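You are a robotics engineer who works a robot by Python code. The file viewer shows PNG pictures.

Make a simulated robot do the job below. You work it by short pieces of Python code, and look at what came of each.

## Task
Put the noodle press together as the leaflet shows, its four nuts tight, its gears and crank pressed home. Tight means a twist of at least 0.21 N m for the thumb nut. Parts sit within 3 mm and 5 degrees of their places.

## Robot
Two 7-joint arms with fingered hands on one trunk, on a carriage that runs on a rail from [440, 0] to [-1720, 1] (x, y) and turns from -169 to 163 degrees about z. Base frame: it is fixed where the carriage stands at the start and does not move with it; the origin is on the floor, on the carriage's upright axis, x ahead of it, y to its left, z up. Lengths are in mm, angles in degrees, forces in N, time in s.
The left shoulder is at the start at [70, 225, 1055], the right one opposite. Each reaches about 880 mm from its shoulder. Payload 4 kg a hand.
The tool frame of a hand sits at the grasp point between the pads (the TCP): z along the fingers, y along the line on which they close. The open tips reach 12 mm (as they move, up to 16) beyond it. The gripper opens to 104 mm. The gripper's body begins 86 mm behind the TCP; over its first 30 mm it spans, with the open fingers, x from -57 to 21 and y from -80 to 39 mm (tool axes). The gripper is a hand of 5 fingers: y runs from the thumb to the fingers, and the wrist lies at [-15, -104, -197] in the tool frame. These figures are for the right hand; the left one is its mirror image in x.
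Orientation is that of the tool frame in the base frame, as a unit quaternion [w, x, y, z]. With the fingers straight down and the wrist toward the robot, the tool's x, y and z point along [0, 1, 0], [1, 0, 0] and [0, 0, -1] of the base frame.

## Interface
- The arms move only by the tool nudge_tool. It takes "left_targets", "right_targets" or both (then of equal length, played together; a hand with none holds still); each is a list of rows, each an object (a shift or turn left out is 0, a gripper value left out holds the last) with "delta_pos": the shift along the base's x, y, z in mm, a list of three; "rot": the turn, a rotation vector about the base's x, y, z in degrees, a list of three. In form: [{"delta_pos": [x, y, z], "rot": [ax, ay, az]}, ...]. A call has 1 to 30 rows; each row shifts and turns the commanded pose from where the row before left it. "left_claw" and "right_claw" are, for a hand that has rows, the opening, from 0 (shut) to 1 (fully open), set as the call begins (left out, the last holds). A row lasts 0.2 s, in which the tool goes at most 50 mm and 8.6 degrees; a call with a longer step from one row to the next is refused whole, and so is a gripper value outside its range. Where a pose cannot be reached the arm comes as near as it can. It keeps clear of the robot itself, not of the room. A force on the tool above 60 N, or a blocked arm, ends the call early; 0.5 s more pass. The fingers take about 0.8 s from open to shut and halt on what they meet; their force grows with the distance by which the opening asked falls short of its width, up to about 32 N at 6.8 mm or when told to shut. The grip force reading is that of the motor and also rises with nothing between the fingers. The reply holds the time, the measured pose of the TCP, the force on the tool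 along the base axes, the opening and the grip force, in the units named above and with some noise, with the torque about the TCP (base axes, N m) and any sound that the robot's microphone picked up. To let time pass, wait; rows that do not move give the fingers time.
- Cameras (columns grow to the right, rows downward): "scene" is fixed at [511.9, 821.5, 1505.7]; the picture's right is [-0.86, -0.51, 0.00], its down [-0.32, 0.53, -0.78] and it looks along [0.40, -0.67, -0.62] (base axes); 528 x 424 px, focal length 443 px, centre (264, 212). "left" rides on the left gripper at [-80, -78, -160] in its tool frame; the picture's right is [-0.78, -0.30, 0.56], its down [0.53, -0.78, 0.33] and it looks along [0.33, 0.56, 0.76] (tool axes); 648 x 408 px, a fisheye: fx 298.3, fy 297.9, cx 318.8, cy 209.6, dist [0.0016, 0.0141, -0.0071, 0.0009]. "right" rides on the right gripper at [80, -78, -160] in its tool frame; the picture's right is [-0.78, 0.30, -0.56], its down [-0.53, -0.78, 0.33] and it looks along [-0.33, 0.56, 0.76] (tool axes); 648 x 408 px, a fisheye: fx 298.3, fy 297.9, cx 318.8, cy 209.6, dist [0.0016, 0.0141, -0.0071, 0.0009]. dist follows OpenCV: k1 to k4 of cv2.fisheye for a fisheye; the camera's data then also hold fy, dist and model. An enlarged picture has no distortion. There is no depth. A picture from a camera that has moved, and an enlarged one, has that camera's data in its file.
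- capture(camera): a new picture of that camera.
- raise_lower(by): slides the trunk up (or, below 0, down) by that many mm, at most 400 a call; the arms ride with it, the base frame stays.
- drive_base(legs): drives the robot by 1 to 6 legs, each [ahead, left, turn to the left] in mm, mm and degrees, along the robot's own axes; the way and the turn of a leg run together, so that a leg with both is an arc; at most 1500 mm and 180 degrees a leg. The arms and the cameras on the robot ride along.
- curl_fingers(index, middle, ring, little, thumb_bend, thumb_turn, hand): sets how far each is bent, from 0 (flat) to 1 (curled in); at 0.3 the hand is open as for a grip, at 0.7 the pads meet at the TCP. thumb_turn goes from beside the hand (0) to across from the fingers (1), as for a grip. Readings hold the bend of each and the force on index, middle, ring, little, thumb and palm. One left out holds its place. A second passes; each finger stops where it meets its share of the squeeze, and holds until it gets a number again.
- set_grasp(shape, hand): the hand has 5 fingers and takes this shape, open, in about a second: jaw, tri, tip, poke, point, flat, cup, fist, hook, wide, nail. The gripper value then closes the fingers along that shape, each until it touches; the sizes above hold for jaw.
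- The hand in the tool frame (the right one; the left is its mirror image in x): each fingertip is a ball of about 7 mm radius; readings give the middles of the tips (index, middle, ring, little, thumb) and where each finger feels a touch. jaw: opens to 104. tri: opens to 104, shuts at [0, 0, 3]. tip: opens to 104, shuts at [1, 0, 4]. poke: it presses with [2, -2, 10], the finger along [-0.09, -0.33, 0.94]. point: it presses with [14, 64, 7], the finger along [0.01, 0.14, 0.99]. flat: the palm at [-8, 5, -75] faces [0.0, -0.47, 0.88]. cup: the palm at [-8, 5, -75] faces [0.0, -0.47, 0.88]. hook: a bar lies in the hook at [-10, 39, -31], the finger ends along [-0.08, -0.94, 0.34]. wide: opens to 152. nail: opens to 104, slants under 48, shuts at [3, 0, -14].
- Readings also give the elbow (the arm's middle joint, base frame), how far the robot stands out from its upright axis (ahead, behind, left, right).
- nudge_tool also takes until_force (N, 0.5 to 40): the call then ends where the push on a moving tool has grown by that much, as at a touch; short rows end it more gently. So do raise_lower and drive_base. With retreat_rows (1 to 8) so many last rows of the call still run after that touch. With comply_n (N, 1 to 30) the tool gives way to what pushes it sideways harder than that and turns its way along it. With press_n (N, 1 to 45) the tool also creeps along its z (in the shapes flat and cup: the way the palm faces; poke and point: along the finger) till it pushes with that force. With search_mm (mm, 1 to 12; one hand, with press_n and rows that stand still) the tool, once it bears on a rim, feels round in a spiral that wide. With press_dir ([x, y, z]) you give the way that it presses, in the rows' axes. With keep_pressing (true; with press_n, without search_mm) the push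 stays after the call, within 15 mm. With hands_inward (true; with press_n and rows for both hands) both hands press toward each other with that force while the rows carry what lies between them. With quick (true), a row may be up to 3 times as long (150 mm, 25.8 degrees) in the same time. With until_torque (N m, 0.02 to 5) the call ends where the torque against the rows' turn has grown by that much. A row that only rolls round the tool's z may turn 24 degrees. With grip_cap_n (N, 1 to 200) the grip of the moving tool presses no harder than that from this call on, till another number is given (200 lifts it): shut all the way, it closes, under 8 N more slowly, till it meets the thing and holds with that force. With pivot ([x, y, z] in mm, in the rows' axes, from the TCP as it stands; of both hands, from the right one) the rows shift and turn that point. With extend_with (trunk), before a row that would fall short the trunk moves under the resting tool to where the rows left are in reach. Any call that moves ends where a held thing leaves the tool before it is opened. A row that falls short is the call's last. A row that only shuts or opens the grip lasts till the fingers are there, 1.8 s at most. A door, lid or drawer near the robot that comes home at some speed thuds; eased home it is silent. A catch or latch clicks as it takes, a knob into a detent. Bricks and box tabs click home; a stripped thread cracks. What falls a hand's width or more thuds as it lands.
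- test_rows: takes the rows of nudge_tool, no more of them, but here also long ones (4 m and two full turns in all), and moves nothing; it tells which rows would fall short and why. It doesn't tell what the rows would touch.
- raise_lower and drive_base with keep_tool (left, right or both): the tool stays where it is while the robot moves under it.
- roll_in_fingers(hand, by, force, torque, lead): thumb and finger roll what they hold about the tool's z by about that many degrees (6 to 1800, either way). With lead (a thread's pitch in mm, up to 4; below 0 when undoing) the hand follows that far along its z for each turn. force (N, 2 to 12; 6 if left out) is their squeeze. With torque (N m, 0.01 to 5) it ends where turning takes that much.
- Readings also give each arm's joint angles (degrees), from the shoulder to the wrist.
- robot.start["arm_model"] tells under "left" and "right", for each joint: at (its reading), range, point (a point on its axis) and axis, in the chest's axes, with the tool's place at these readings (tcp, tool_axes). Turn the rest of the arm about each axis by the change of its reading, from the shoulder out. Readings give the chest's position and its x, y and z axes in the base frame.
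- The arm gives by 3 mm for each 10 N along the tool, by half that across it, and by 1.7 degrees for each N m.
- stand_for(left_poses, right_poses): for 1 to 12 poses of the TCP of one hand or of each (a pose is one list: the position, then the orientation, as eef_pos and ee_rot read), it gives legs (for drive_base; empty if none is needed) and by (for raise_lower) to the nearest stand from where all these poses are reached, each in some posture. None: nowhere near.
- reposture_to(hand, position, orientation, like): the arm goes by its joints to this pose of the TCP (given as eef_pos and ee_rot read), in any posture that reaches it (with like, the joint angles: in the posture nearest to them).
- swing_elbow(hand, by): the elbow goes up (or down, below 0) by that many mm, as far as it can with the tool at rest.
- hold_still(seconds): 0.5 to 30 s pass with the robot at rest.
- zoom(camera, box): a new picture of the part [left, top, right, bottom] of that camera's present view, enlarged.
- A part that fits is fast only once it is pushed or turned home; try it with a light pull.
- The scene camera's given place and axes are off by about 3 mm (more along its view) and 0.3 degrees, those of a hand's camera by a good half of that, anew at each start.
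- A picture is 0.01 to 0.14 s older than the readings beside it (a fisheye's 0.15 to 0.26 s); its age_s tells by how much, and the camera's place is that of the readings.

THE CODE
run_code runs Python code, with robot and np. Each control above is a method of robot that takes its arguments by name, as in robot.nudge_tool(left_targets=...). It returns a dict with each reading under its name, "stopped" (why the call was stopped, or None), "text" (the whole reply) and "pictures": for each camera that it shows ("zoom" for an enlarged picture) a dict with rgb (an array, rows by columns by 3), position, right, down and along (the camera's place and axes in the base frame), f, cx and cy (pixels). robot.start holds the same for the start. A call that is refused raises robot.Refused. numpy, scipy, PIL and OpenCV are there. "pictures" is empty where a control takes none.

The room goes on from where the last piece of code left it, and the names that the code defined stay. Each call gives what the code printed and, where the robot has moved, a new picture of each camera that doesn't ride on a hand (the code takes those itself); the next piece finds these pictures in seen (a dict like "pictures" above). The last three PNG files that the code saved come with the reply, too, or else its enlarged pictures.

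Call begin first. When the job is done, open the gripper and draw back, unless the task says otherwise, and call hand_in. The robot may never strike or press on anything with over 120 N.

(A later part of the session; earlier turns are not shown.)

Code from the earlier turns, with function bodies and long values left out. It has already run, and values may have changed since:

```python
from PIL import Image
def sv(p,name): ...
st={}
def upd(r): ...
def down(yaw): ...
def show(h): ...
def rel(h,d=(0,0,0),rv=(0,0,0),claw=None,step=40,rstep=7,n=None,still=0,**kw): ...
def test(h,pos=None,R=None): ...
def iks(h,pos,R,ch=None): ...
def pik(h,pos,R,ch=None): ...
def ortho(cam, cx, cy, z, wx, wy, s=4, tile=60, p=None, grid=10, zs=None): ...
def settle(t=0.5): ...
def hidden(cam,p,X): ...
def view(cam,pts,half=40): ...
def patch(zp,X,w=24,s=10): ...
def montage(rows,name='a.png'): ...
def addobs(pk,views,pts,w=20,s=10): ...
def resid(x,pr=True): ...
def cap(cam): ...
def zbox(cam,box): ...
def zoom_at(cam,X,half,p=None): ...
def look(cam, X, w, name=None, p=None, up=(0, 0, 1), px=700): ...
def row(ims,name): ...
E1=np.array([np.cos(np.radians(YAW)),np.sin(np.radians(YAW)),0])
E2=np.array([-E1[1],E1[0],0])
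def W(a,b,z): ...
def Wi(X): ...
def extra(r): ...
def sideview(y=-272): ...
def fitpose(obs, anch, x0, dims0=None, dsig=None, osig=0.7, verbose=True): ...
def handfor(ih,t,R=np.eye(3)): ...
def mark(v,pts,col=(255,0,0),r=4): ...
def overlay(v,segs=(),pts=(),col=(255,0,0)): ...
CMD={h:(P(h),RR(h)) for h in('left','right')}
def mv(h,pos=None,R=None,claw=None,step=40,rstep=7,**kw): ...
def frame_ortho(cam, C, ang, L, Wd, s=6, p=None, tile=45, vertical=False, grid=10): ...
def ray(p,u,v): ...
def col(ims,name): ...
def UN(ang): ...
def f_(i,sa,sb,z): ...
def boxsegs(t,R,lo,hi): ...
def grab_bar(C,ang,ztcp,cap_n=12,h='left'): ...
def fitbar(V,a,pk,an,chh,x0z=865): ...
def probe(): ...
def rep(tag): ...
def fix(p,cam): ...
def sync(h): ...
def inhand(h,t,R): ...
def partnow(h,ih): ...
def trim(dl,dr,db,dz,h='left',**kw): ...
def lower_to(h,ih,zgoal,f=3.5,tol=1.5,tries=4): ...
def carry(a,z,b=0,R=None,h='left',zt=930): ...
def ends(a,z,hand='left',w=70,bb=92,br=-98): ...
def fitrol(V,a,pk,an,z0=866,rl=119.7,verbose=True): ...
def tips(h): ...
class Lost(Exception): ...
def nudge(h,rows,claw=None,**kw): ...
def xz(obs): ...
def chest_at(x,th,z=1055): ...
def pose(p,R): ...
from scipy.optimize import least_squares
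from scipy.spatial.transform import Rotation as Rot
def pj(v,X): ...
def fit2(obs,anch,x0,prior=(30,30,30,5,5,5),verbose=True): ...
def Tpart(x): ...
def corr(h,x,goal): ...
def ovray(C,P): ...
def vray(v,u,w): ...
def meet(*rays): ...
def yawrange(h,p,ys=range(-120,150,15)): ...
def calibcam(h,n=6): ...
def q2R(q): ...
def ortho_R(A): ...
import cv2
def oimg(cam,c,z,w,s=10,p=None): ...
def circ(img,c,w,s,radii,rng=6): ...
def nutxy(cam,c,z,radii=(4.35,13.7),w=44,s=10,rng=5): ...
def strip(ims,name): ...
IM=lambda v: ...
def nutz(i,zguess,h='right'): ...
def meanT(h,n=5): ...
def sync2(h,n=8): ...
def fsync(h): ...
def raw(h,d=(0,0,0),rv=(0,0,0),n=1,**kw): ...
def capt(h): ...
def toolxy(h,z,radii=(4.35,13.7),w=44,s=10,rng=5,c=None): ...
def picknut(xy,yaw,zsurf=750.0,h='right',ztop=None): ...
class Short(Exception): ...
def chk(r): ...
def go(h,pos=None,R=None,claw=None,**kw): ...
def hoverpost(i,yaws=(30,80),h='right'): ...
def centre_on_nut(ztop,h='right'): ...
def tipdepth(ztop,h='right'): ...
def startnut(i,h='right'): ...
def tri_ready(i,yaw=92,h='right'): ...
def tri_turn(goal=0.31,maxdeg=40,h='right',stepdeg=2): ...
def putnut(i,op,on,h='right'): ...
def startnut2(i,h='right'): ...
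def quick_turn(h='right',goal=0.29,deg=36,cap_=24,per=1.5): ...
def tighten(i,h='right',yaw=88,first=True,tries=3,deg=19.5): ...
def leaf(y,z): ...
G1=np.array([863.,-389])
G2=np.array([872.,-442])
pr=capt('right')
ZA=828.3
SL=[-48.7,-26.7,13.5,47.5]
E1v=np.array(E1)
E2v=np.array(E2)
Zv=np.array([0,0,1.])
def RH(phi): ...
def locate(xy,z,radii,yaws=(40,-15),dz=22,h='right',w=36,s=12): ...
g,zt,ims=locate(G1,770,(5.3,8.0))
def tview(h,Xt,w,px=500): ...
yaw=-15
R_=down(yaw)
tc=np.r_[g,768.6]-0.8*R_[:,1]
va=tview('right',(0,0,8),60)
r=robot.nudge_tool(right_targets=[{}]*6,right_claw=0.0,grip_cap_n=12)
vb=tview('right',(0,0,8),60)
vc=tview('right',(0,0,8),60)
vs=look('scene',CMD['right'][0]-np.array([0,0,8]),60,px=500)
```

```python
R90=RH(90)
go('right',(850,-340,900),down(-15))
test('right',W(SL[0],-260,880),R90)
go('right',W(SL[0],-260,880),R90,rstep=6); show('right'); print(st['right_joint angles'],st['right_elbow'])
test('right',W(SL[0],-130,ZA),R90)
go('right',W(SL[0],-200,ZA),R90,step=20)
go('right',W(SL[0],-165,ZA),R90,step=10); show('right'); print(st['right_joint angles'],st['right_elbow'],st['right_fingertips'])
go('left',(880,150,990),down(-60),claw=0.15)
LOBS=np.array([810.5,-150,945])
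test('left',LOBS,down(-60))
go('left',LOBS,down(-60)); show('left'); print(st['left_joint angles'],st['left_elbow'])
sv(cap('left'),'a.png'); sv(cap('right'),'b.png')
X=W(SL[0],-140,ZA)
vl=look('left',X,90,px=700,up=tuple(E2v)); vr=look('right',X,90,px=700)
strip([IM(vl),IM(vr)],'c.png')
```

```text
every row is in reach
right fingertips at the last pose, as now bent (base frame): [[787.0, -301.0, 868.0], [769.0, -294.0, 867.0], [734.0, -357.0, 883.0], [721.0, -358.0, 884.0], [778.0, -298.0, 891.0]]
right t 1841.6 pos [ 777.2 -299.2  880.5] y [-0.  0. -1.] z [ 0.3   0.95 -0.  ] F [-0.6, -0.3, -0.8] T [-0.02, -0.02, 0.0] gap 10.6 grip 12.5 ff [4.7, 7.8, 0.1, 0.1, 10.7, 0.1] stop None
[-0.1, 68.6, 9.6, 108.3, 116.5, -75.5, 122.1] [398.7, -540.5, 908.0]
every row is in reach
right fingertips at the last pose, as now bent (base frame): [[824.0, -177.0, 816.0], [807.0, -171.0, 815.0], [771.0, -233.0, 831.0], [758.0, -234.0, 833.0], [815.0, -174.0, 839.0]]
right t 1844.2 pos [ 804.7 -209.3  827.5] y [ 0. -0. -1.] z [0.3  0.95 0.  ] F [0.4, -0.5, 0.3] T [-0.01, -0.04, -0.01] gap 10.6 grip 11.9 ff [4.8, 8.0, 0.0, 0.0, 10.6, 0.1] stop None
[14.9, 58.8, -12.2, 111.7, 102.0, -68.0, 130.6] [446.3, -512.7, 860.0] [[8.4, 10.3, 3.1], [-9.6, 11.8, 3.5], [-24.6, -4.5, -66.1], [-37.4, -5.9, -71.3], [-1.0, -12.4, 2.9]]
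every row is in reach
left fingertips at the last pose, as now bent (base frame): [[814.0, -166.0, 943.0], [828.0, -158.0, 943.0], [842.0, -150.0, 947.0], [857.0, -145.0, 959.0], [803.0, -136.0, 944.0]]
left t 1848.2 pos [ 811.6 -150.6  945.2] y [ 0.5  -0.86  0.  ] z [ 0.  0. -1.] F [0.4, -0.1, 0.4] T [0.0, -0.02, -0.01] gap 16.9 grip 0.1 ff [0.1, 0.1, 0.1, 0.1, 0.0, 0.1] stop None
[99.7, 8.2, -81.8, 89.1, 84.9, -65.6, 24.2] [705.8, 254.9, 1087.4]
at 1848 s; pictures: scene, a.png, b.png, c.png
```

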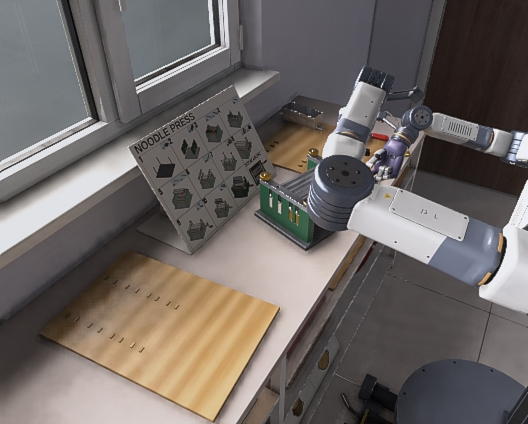

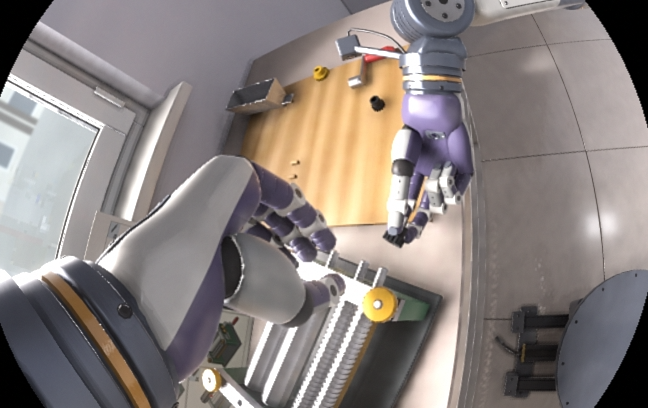

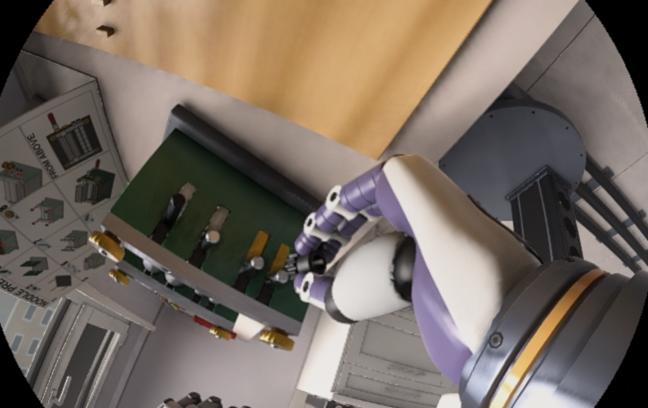

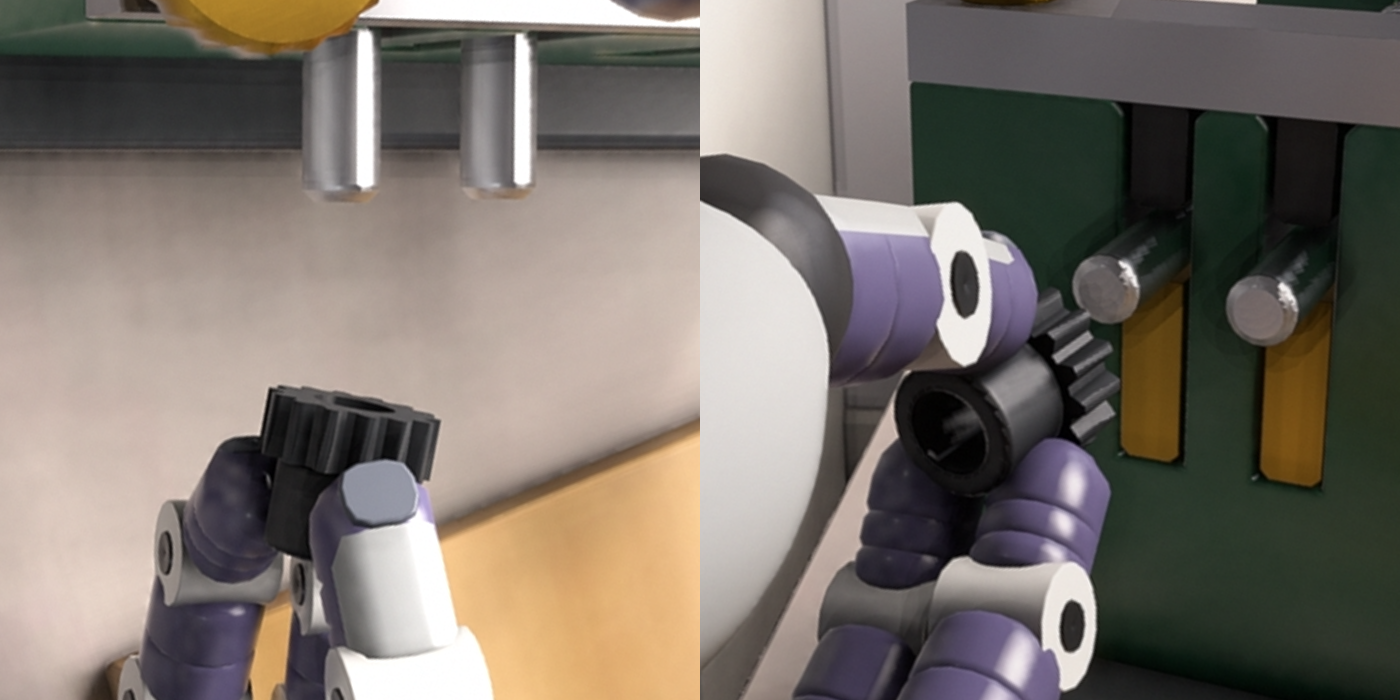

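```python
settle(3)
go('right',W(SL[0],-153,ZA),R90,step=4); show('right'); print(st['right_fingertips'])
X=W(SL[0]+4,-137,ZA)
vl=look('left',X,56,px=700,up=tuple(E2v)); vr=look('right',X,56,px=700)
strip([IM(vl),IM(vr)],'a.png')
```

```text
right t 1852.4 pos [ 809.6 -198.8  827.2] y [ 0.  0. -1.] z [0.3  0.95 0.  ] F [1.3, -0.9, 0.1] T [0.02, -0.01, -0.03] gap 9.0 grip 11.8 ff [8.4, 8.1, 0.0, 0.0, 10.9, 0.1] stop None
[[7.9, 10.9, 4.6], [-9.2, 12.3, 4.0], [-24.6, -4.5, -66.1], [-37.4, -5.9, -71.3], [1.3, -12.2, 3.4]]
at 1852 s; pictures: scene, a.png
```

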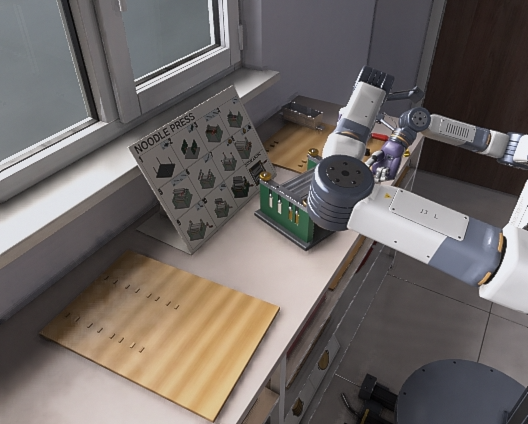

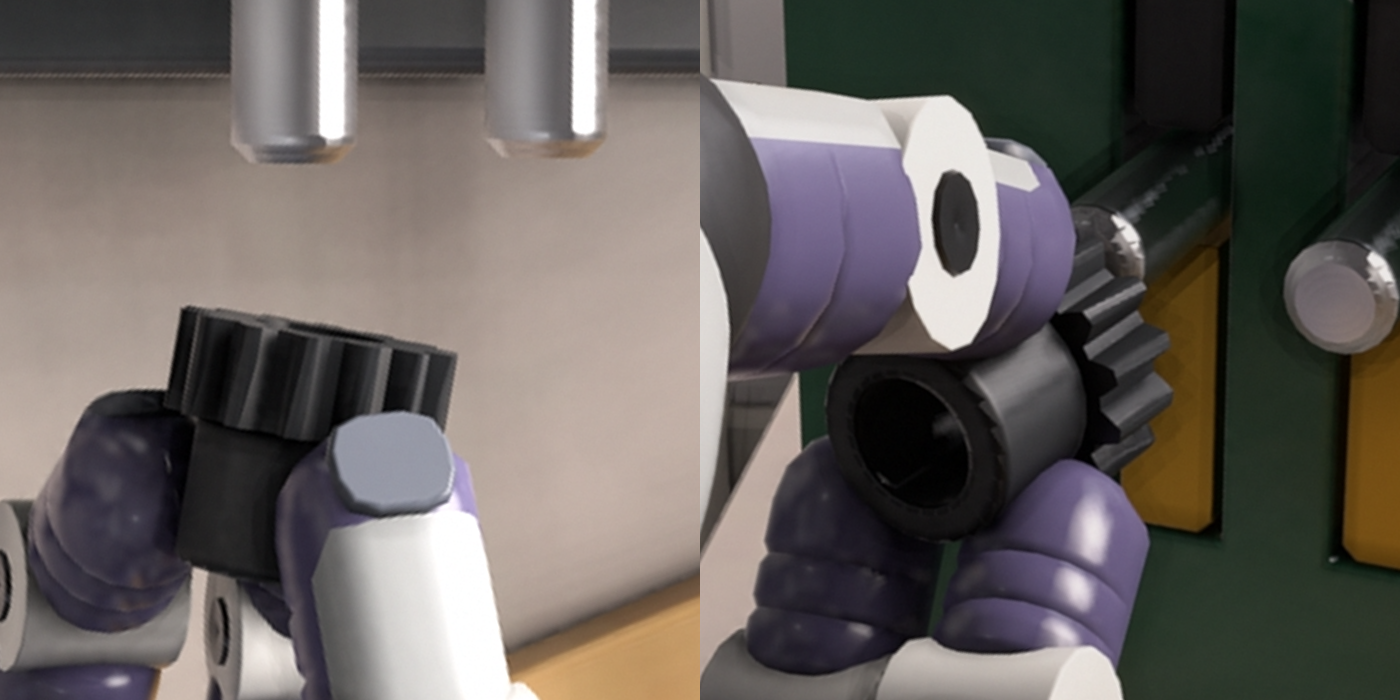

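```python
def axR(tx,tz):
    """axis along +b, tipped toward +a by tx and toward +z by tz (degrees), press frame"""
    d=np.array([np.tan(np.radians(tx)),1,np.tan(np.radians(tz))]); d/=np.linalg.norm(d)
    u=np.cross(d,[0,0,1.]); u/=np.linalg.norm(u); return d,u,np.cross(u,d)
def pjs(v,Xs):
    d=Xs-np.asarray(v['position'],float); z=d@np.asarray(v['along'])
    return np.c_[v['cx']+v['f']*(d@np.asarray(v['right']))/z, v['cy']+v['f']*(d@np.asarray(v['down']))/z], z.mean()/v['f']
def Wn(Q): return np.array(W(0,0,0))[None,:]+Q[:,0:1]*E1v+Q[:,1:2]*E2v+Q[:,2:3]*Zv
TH=np.linspace(0,2*np.pi,720)
def gcircle(x,s,r):
    d,u,w=axR(x[3],x[4]); return Wn(x[:3]-s*d+r*(np.cos(TH)[:,None]*u+np.sin(TH)[:,None]*w))
def fitgear(obs,anch,x0,verbose=True):
    """x=(a,b,z of the FRONT face centre, tilt to +a, tilt to +z). obs: (view,u,v,s,r): a point on the circle r at depth s behind the front (r=0: its centre)"""
    views=[]
    for o in list(obs)+list(anch):
        if not any(o[0] is w for w in views): views.append(o[0])
    idx=lambda v:[i for i,w in enumerate(views) if w is v][0]
    x0=np.array(x0,float)
    def res(x,det=False):
        out=[]
        for (v,u,w,s,r_) in obs:
            i=idx(v); q,sc=pjs(v,gcircle(x,s,r_)); e=(q-np.array([u,w]))*sc+x[5+2*i:7+2*i]
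            if r_==0: out+=list(e[0]/0.25)
            else:
                j=np.argmin((e**2).sum(1)); n=e[j]-e.mean(0); t=e[(j+1)%719]-e[j-1 if j else 718]; nn=np.array([t[1],-t[0]]); nn/=np.linalg.norm(nn)+1e-9
                if nn@n<0: nn=-nn
                out.append(e[j]@nn/0.25)
        for (v,u,w,p) in anch:
            q,sc=pj(v,W(*p)); i=idx(v); out+=list(((q-np.array([u,w]))*sc+x[5+2*i:7+2*i])/0.25)
        if det: return np.array(out)*0.25
        return np.r_[out,x[5:]/4.0,(x[:5]-x0)/np.array([10,10,10,15,15])]
    s=least_squares(res,np.r_[x0,np.zeros(2*len(views))],diff_step=None,x_scale=1.0)
    C=np.linalg.inv(s.jac.T@s.jac)
    if verbose: print('gear',s.x[:5].round(2),'sd',np.sqrt(np.diag(C))[:5].round(2),'shifts',s.x[5:].round(1)); print('res',res(s.x,True).round(1))
    return s.x[:5],{id(v):s.x[5+2*i:7+2*i] for i,v in enumerate(views)}
def drawgear(v,x,sh,circs):
    im=np.clip(np.asarray(v['rgb']).astype(float)**0.75*4.0,0,255).astype(np.uint8).copy()
    for s,r_ in circs:
        q,sc=pjs(v,gcircle(x,s,r_)); q=q+sh[id(v)]/sc
        cv2.polylines(im,[np.int32(q[::6]*16)],True,(255,0,0),1,cv2.LINE_AA,4)
    return Image.fromarray(im)
CB=[(0,5.2),(0,11.35),(8,11.35),(8,8.25),(19.5,8.25),(20,5.3)]
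s2,e=meet(vray(vl,547,153),vray(vr,635,303)); print('shaft 2 end',Wi(s2),e)
S2=tuple(Wi(s2))
x,sh=fitgear([(vl,320,329.5,0,0),(vl,276,571,19.7,0),(vr,212,445,20,0),(vr,387,415,8,8.25),(vr,470,340,0,11.35),(vr,472,392,0,11.35),(vr,445,288,0,11.35),(vl,165,408,8,11.35)],
             [(vl,547,153,S2),(vr,635,303,S2)],(SL[0]+2,-134,ZA,8,0))
strip([drawgear(vl,x,sh,CB),drawgear(vr,x,sh,CB)],'a.png')
o,d=vray(vl,295,160); t=(S2[2]-o[2])/d[2]; print('shaft 1 end',Wi(o+t*d), sh[id(vl)])
```

```text
shaft 2 end [ -26.57 -121.2   829.2 ] [0.7, 0.7]
gear [ -46.13 -135.05  827.55    8.84    4.33] sd [0.33 0.28 0.7  0.95 2.17] shifts [-0.8  0.4  0.7 -0.3]
res [-0.1  0.   0.1 -0.1 -0.2  0.1 -0.  -0.1  0.   0.1 -0.  -0.1  0.1  0.1 -0. ]
shaft 1 end [ -49.87 -121.76  829.2 ] [-0.8   0.36]
at 1852 s; pictures: a.png
```

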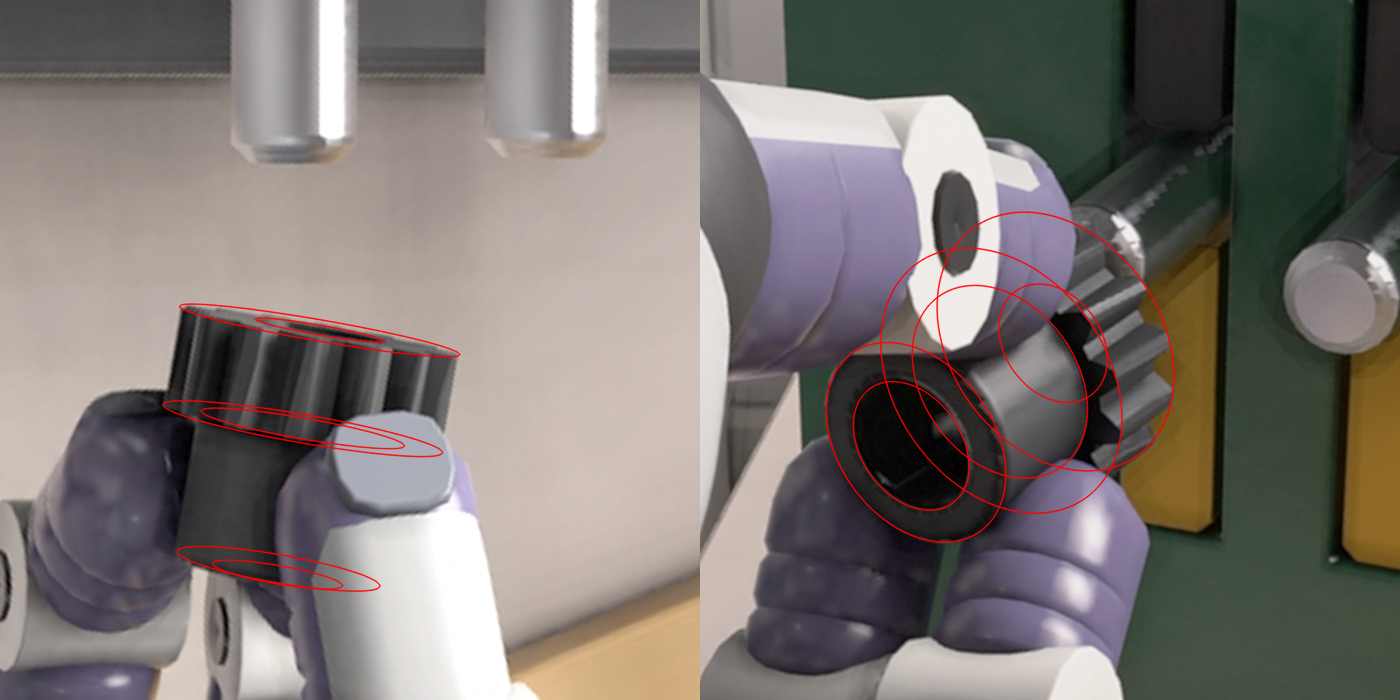

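```python
def gcorr(x,goal,h='right',gain=1.0):
    d,_,_=axR(x[3],x[4]); dw=d[0]*E1v+d[1]*E2v+d[2]*Zv
    axis=np.cross(dw,E2v); ang=np.arcsin(np.linalg.norm(axis))*gain
    dR=Rot.from_rotvec(axis/(np.linalg.norm(axis)+1e-12)*ang).as_matrix()
    p,R=CMD[h]; return W(*goal)+dR@(p-W(*x[:3])),dR@R
S1=(-49.0,-121.4,829.2)
p_,R_=gcorr(x,(S1[0],-127,S1[2])); print(Wi(p_))
go('right',p_,R_,step=3,rstep=2); show('right'); print(st['right_fingertips'])
X=W(SL[0]+6,-131,ZA)
vl=look('left',X,56,px=700,up=tuple(E2v)); vr=look('right',X,56,px=700)
br=lambda v:Image.fromarray(np.clip(np.asarray(v['rgb']).astype(float)**0.75*4.0,0,255).astype(np.uint8))
strip([br(vl),br(vr)],'a.png')
```

```text
[ -48.61 -145.01  831.14]
right t 1853.9 pos [ 810.9 -192.3  830. ] y [-0.02 -0.07 -1.  ] z [ 0.15  0.99 -0.07] F [0.4, 0.3, -0.4] T [-0.04, 0.02, 0.01] gap 10.1 grip 12.1 ff [6.6, 8.3, 0.0, 0.1, 10.5, 0.0] stop None
[[7.9, 10.9, 4.6], [-9.2, 12.3, 4.0], [-24.6, -4.5, -66.1], [-37.4, -5.9, -71.3], [-0.1, -11.3, 2.7]]
at 1854 s; pictures: scene, a.png
```

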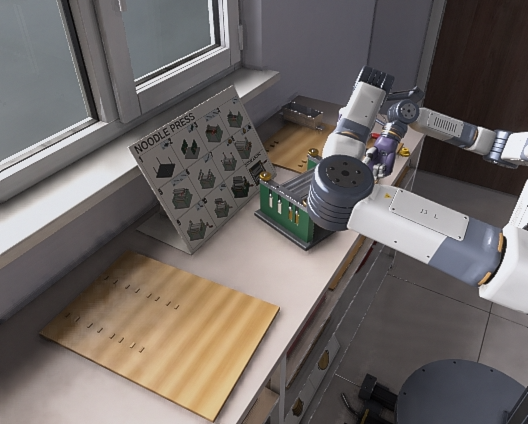

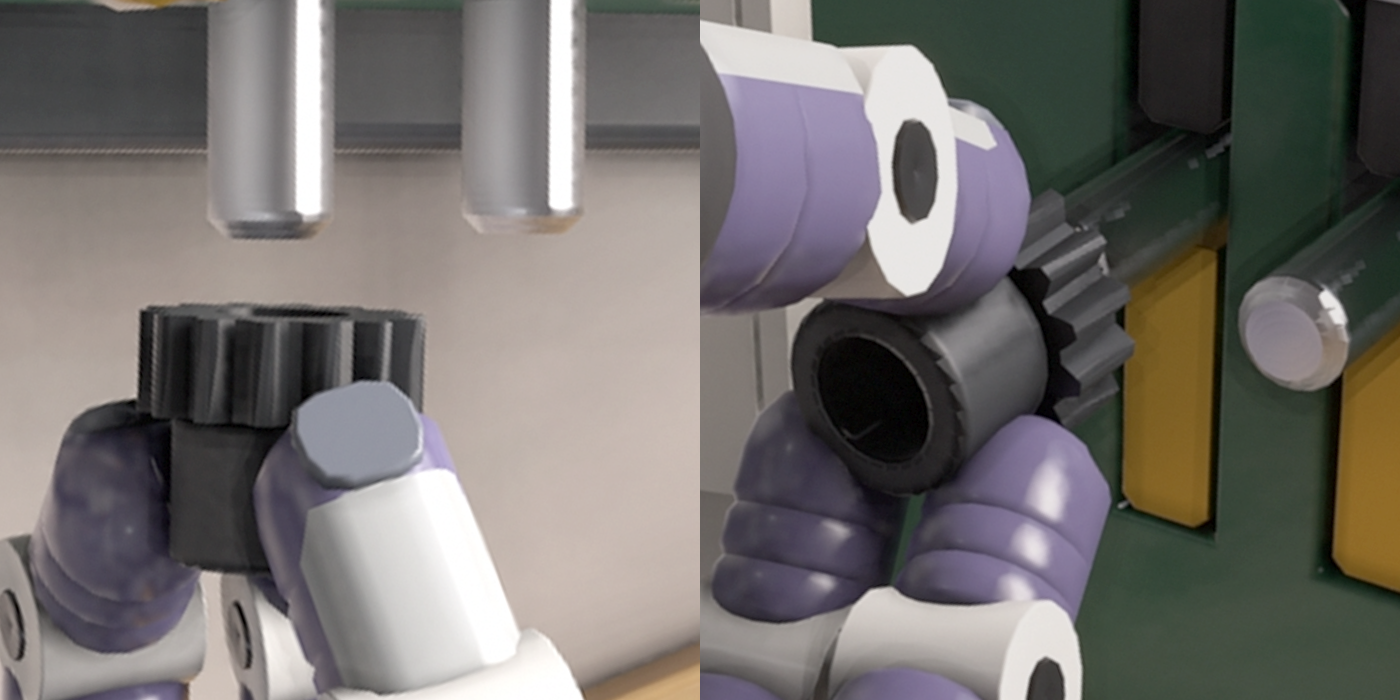

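```python
x,sh=fitgear([(vl,283,313,0,0),(vl,273,563,19.7,0),(vr,176,397,20,0),(vr,347,362,8,8.25),(vr,434,345,0,11.35),(vr,430,292,0,11.35),(vr,406,238,0,11.35),(vl,137,410,8,11.35)],
             [(vl,523,231,S2),(vl,270,236,S1),(vr,586,341,S2)],(SL[0],-127,ZA,0,0))
p_,R_=gcorr(x,(S1[0],-125,S1[2]),gain=0.7); print(Wi(p_)-Wi(CMD['right'][0]))
go('right',p_,R_,step=2,rstep=2)
b0=Wi(CMD['right'][0])[1]
r=rel('right',E2v*11,step=1.0,until_force=4); show('right'); print(Wi(CMD['right'][0])[1]-b0)
rel('right',still=3); print(np.array(st['right_mean force'])@np.c_[E1v,E2v,Zv])
X=W(SL[0]+6,-121,ZA)
vl=look('left',X,56,px=600,up=tuple(E2v)); vr=look('right',X,56,px=600)
strip([br(vl),br(vr)],'a.png')
```

```text
gear [ -48.44 -127.36  830.28    0.47    2.6 ] sd [0.35 0.21 0.71 1.08 2.17] shifts [-1.   0.5  0.2 -0.1]
res [-0.1  0.   0.2 -0.2 -0.4  0.1  0.1 -0.   0.1  0.   0.  -0.2  0.   0.   0.1  0.2 -0.1]
[-0.46  2.39 -0.52]
right t 1857.4 pos [ 814.7 -177.7  830.8] y [-0.02 -0.1  -0.99] z [ 0.15  0.98 -0.1 ] F [-0.1, -0.9, -1.0] T [0.01, -0.01, -0.03] gap 8.6 grip 12.2 ff [5.4, 7.0, 0.0, 0.1, 10.0, 0.1] stop None
11.076120614514764
[ 0.44 -0.64  0.84]
at 1858 s; pictures: scene, a.png
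```

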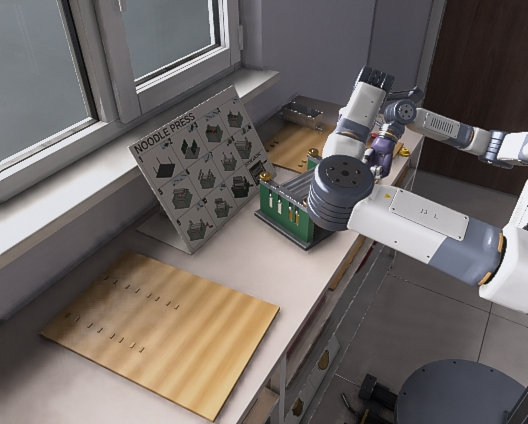

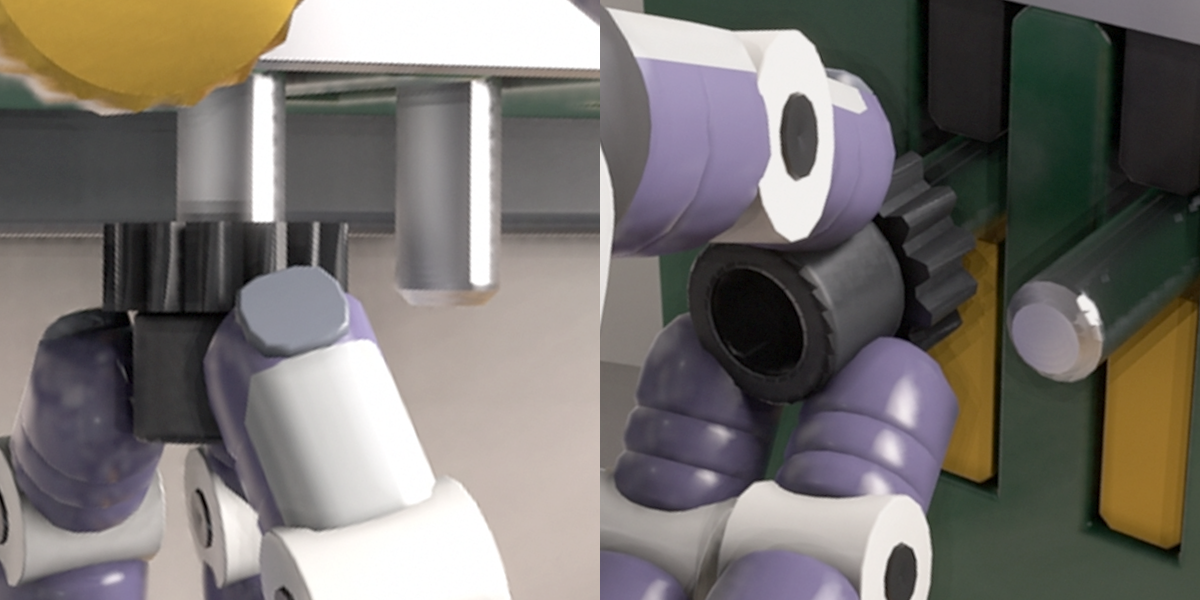

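```python
PF=np.c_[E1v,E2v,Zv]
def extra_lines(r):
    return [l for l in r['text'].split('\n') if not l.startswith(('left','right','t:','trunk','robot x','stands','chest')) and l.strip()]
def pushlog(total,step=1.5,fmax=14,h='right'):
    s=0
    while s<total-1e-6:
        r=robot.nudge_tool(**{h+'_targets':[{"delta_pos":[float(v) for v in E2v*step/2]}]*2+[{}]*3}); upd(r); s+=step
        CMD[h]=(CMD[h][0]+E2v*step,CMD[h][1])
        F=np.array(st[h+'_mean force'])@PF
        print(round(s,1),'F',F.round(1),'b',Wi(st[h+'_eef_pos'])[1].round(1),st[h+'_finger forces'],extra_lines(r))
        if -F[1]>fmax or r['stopped']: break
    return s
s=pushlog(16.5,1.5,12)
X=W(SL[0]+6,-115,ZA)
vl=look('left',X,56,px=600,up=tuple(E2v)); vr=look('right',X,56,px=600)
strip([br(vl),br(vr)],'a.png')
```

```text
1.5 F [ 0.4 -0.2  0.3] b -129.3 [5.4, 7.2, 0.0, 0.1, 9.9, 0.0] []
3.0 F [ 0.5 -0.2  0. ] b -127.9 [5.5, 7.2, 0.1, 0.0, 9.9, 0.0] []
4.5 F [ 0.3 -0.3  0.1] b -128.7 [5.5, 7.3, 0.1, 0.1, 10.0, 0.0] []
6.0 F [ 0.6 -1.2  1.6] b -125.8 [5.6, 6.9, 0.0, 0.0, 11.5, 0.0] []
7.5 F [ 0.9 -0.6  1.5] b -124.4 [6.3, 8.6, 0.0, 0.0, 11.5, 0.0] []
9.0 F [0.6 0.1 0.9] b -122.8 [6.1, 9.0, 0.1, 0.1, 11.2, 0.1] []
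10.5 F [ 1.1 -1.4  1.2] b -121.8 [6.1, 8.7, 0.0, 0.1, 11.4, 0.0] []
12.0 F [ 0.9 -0.4  1.1] b -119.1 [6.1, 8.0, 0.0, 0.0, 11.7, 0.1] []
13.5 F [ 0.4 -0.9  1. ] b -119.0 [6.7, 9.4, 0.0, 0.1, 10.8, 0.1] []
15.0 F [ 0.4 -3.4  1. ] b -118.8 [6.4, 11.1, 0.0, 0.1, 11.2, 0.0] ['heard: snap']
16.5 F [-0.2 -5.7  0.6] b -118.5 [6.3, 12.9, 0.1, 0.0, 11.5, 0.0] []
at 1871 s; pictures: scene, a.png
```

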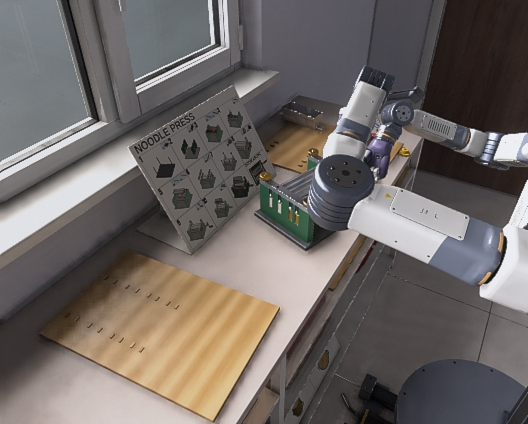

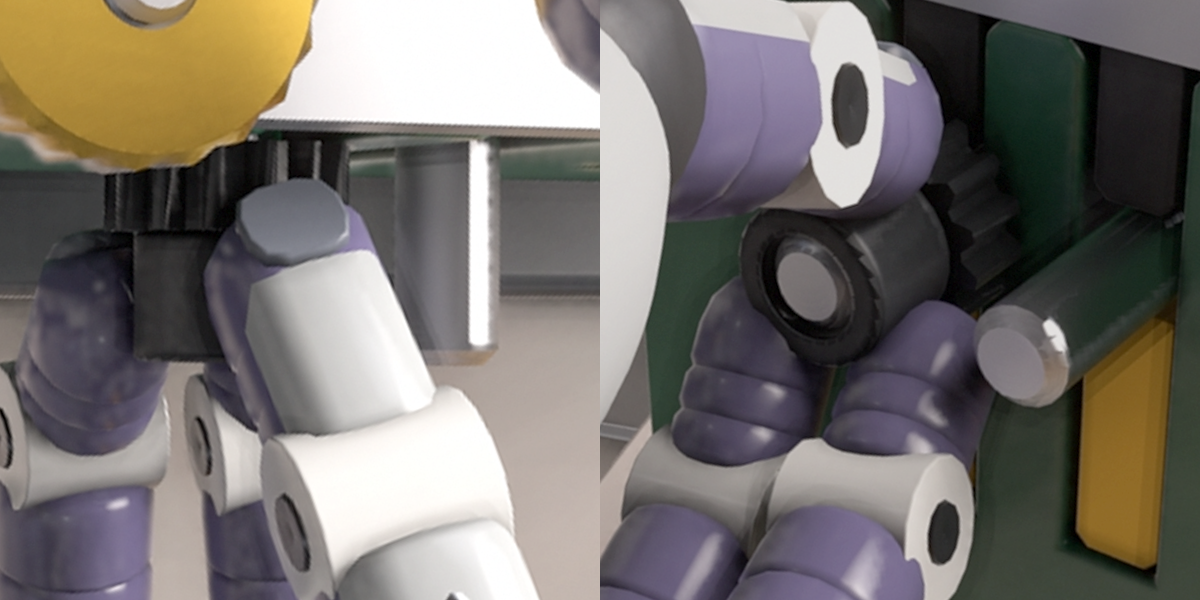

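```python
pushlog(1.5,1.5,12)
def pulllog(total,step=1.5,fmax=3.0,h='right'):
    s=0
    while s<total-1e-6:
        r=robot.nudge_tool(**{h+'_targets':[{"delta_pos":[float(v) for v in -E2v*step/2]}]*2+[{}]*3}); upd(r); s+=step
        CMD[h]=(CMD[h][0]-E2v*step,CMD[h][1])
        F=np.array(st[h+'_mean force'])@PF
        print('pull',round(s,1),'F',F.round(1),'b',Wi(st[h+'_eef_pos'])[1].round(1),extra_lines(r))
        if F[1]>fmax or r['stopped']: break
    return s
s=pulllog(12,1.5,2.5)
vl=look('left',X,56,px=500,up=tuple(E2v)); vr=look('right',X,56,px=500)
strip([br(vl),br(vr)],'a.png')
```

```text
1.5 F [-0.1 -8.6  0.8] b -118.4 [5.9, 14.6, 0.1, 0.1, 12.1, 0.0] []
pull 1.5 F [-0.4 -6.5  0.9] b -118.5 []
pull 3.0 F [ 0.1 -3.4  0.6] b -118.6 []
pull 4.5 F [ 1.9 -1.8  0.6] b -118.8 []
pull 6.0 F [0.8 1.8 0.8] b -119.3 []
pull 7.5 F [1.4 2.4 0.9] b -121.1 []
pull 9.0 F [ 0.4  3.1 -0. ] b -121.4 []
at 1878 s; pictures: scene, a.png
```

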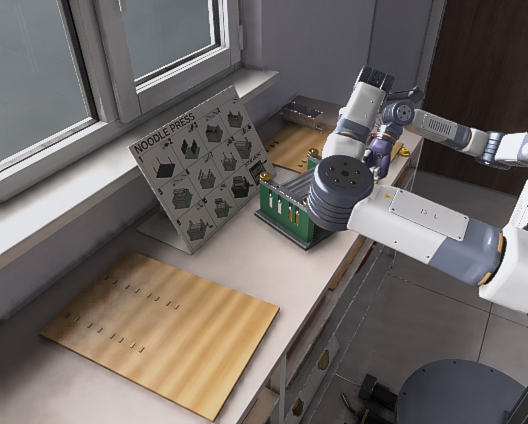

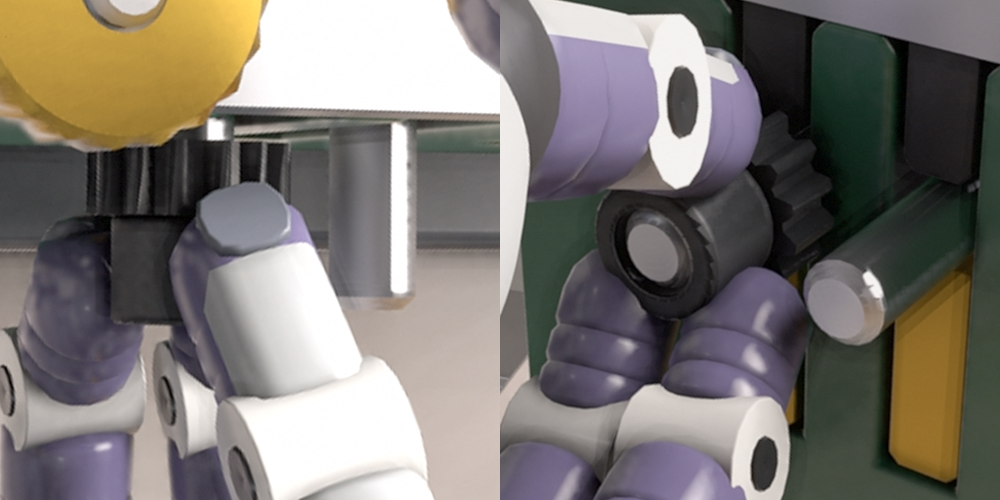

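```python
s=pushlog(7.5,1.5,3.5)
r=robot.nudge_tool(right_targets=[{}]*5,right_claw=0.30); upd(r); show('right')
raw('right',-E2v*40,n=5); settle(0.5); sync('right')
vl=look('left',X,56,px=500,up=tuple(E2v)); vr=look('right',X,56,px=500)
strip([br(vl),br(vr)],'a.png')
def back_to_board(xy,yaw=-15,claw=0.32):
    a=Wi(CMD['right'][0])[0]
    go('right',W(a,-260,880),R90,step=25)
    go('right',(850,-350,900),down(yaw),rstep=7,claw=claw)
    go('right',(xy[0],xy[1],850),down(yaw))
back_to_board(G2)
g,zt,ims=locate(G2,769,(5.3,8.0)); strip(ims,'b.png')
```

```text
1.5 F [0.5 0.7 0.4] b -121.2 [6.5, 9.7, 0.0, 0.0, 10.6, 0.0] []
3.0 F [ 0.4 -1.7  0.8] b -121.4 [6.3, 11.2, 0.0, 0.1, 11.2, 0.0] []
4.5 F [ 1.9 -1.6  0.9] b -118.7 [6.1, 8.3, 0.1, 0.0, 11.4, 0.0] []
6.0 F [ 1.2 -3.1  2.9] b -118.3 [5.2, 8.5, 0.0, 0.0, 12.3, 0.0] []
7.5 F [ 0.6 -5.8  1.8] b -117.4 [5.5, 10.9, 0.1, 0.1, 12.3, 0.1] []
right t 1886.8 pos [ 819.1 -164.8  829.9] y [-0.02 -0.1  -0.99] z [ 0.15  0.98 -0.1 ] F [-0.4, -1.1, 0.1] T [0.02, 0.0, -0.03] gap 30.4 grip 0.0 ff [0.0, 0.0, 0.1, 0.0, 0.0, 0.0] stop None
40 [ 872.36 -441.41] 1.009
-15 [ 873.4  -440.46] 1.038
centre [ 873.97 -441.65] top z 766.6230212291814
at 1901 s; pictures: scene, a.png, b.png
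```

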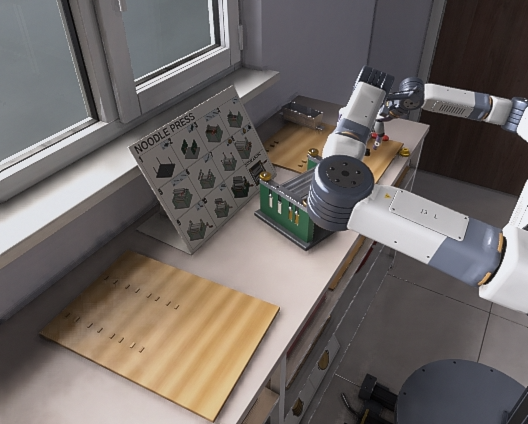

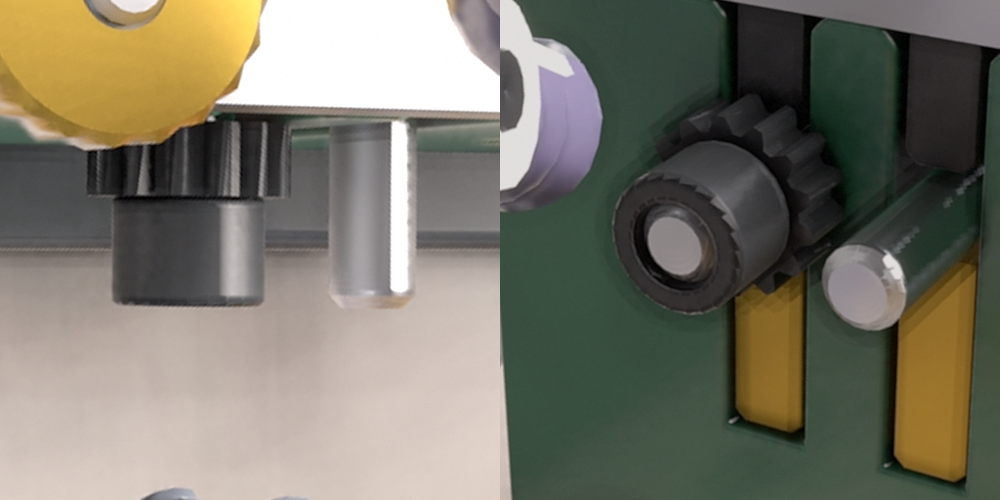

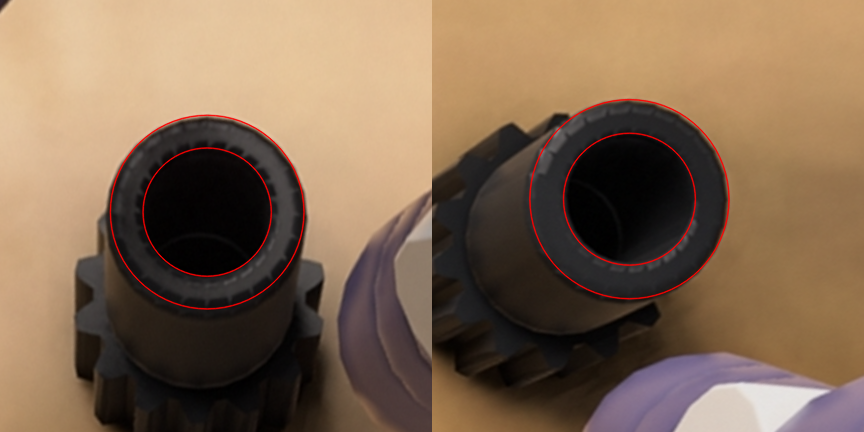

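```python
def gripgear(g,ztcp,yaw=-15,capn=12):
    R_=down(yaw); tc=np.r_[g,ztcp]-0.8*R_[:,1]
    go('right',tc+np.array([0,0,16]),R_,step=10)
    r=mv('right',tc,R_,step=2,until_force=2); rel('right',still=2); show('right')
    r=robot.nudge_tool(right_targets=[{}]*6,right_claw=0.0,grip_cap_n=capn); upd(r); show('right'); print(st['right_fingertips'])
    rel('right',(0,0,15),step=4,still=1); rel('right',(0,0,45),step=12,still=1); show('right')
    if st['right_finger_gap']<5: raise Lost('empty')
    return tview('right',(0,0,8),60)
def to_shaft(k,bfront=-135,yaw=-15):
    go('right',(850,-350,900),down(yaw),step=30)
    go('right',W(SL[k],-260,880),R90,rstep=6)
    go('right',W(SL[k],bfront-18-35,829.5),R90,step=20)
    go('right',W(SL[k],bfront-18,829.5),R90,step=8); show('right'); print(st['right_fingertips'])
def two(X,w=56,px=700):
    vl=look('left',X,w,px=px,up=tuple(E2v)); vr=look('right',X,w,px=px)
    strip([br(vl),br(vr)],'a.png'); return vl,vr
v=gripgear(np.array([873.7,-441.5]),768.2); sv(v,'b.png')
to_shaft(1,-137)
vl,vr=two(W(SL[1]-2,-138,ZA),62)
```

```text
right t 1904.6 pos [ 871.9 -442.7  767.4] y [ 0.96 -0.26 -0.  ] z [-0. -0. -1.] F [0.1, 0.2, -0.1] T [0.0, 0.03, 0.01] gap 31.9 grip 0.1 ff [0.1, 0.0, 0.0, 0.1, 0.0, 0.1] stop None
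right t 1906.9 pos [ 872.2 -442.9  767.7] y [ 0.96 -0.26 -0.  ] z [-0. -0. -1.] F [0.1, -0.4, 1.4] T [0.02, -0.03, -0.04] gap 5.6 grip 8.4 ff [5.5, 4.3, 0.0, 0.1, 9.3, 0.0] stop None
[[10.2, 9.2, 4.6], [-8.8, 10.2, 4.0], [-25.1, -6.6, -64.0], [-36.4, -7.8, -68.9], [-1.4, -13.0, 2.3]]
right t 1909.5 pos [ 873.  -442.8  827.9] y [ 0.96 -0.26 -0.  ] z [-0. -0. -1.] F [1.3, -0.2, 0.0] T [0.03, 0.0, -0.02] gap 5.2 grip 10.7 ff [7.6, 4.2, 0.0, 0.0, 10.4, 0.1] stop None
right t 1918.6 pos [ 830.6 -209.1  829.4] y [ 0.  0. -1.] z [0.3  0.95 0.  ] F [-0.8, 0.3, 0.3] T [0.02, 0.01, 0.02] gap 5.4 grip 8.2 ff [6.9, 5.1, 0.0, 0.0, 9.7, 0.0] stop None
[[10.4, 8.7, 4.4], [-8.1, 10.2, 4.1], [-24.6, -5.3, -66.8], [-36.7, -6.4, -71.3], [-0.4, -14.4, 2.9]]
at 1919 s; pictures: scene, b.png, a.png
```

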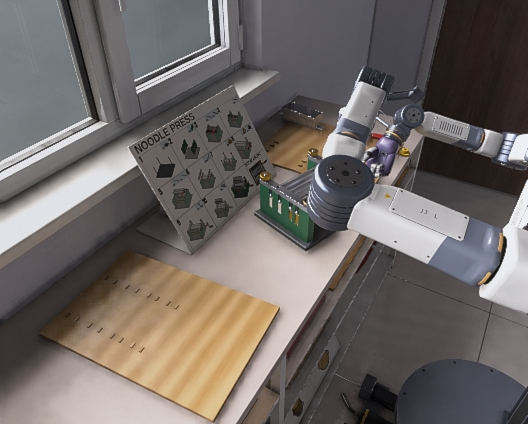

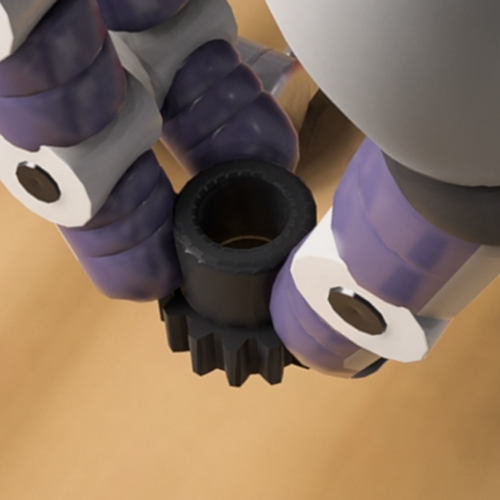

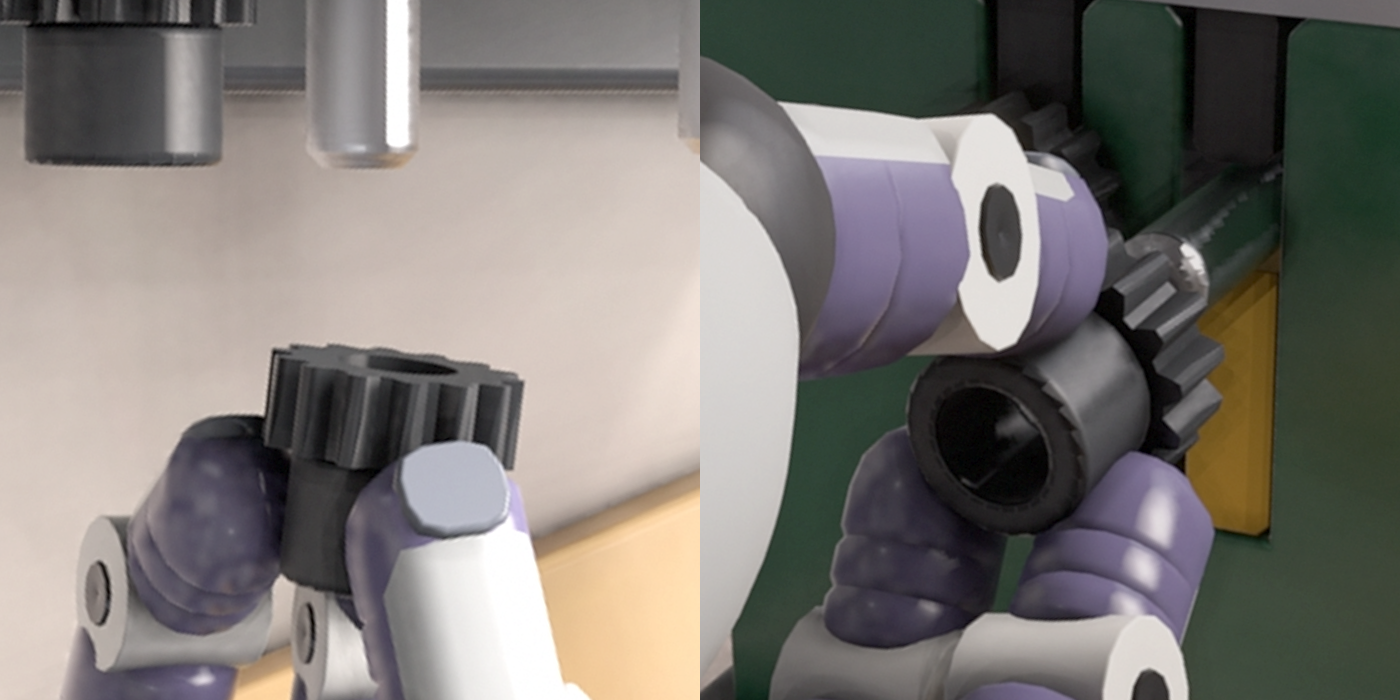

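```python
vl2=look('left',W(28,-128,ZA),62,px=700,up=tuple(E2v)); vr2=look('right',W(28,-128,ZA),62,px=700)
strip([br(vl2),br(vr2)],'a.png')
```

```text
at 1919 s; pictures: a.png
```

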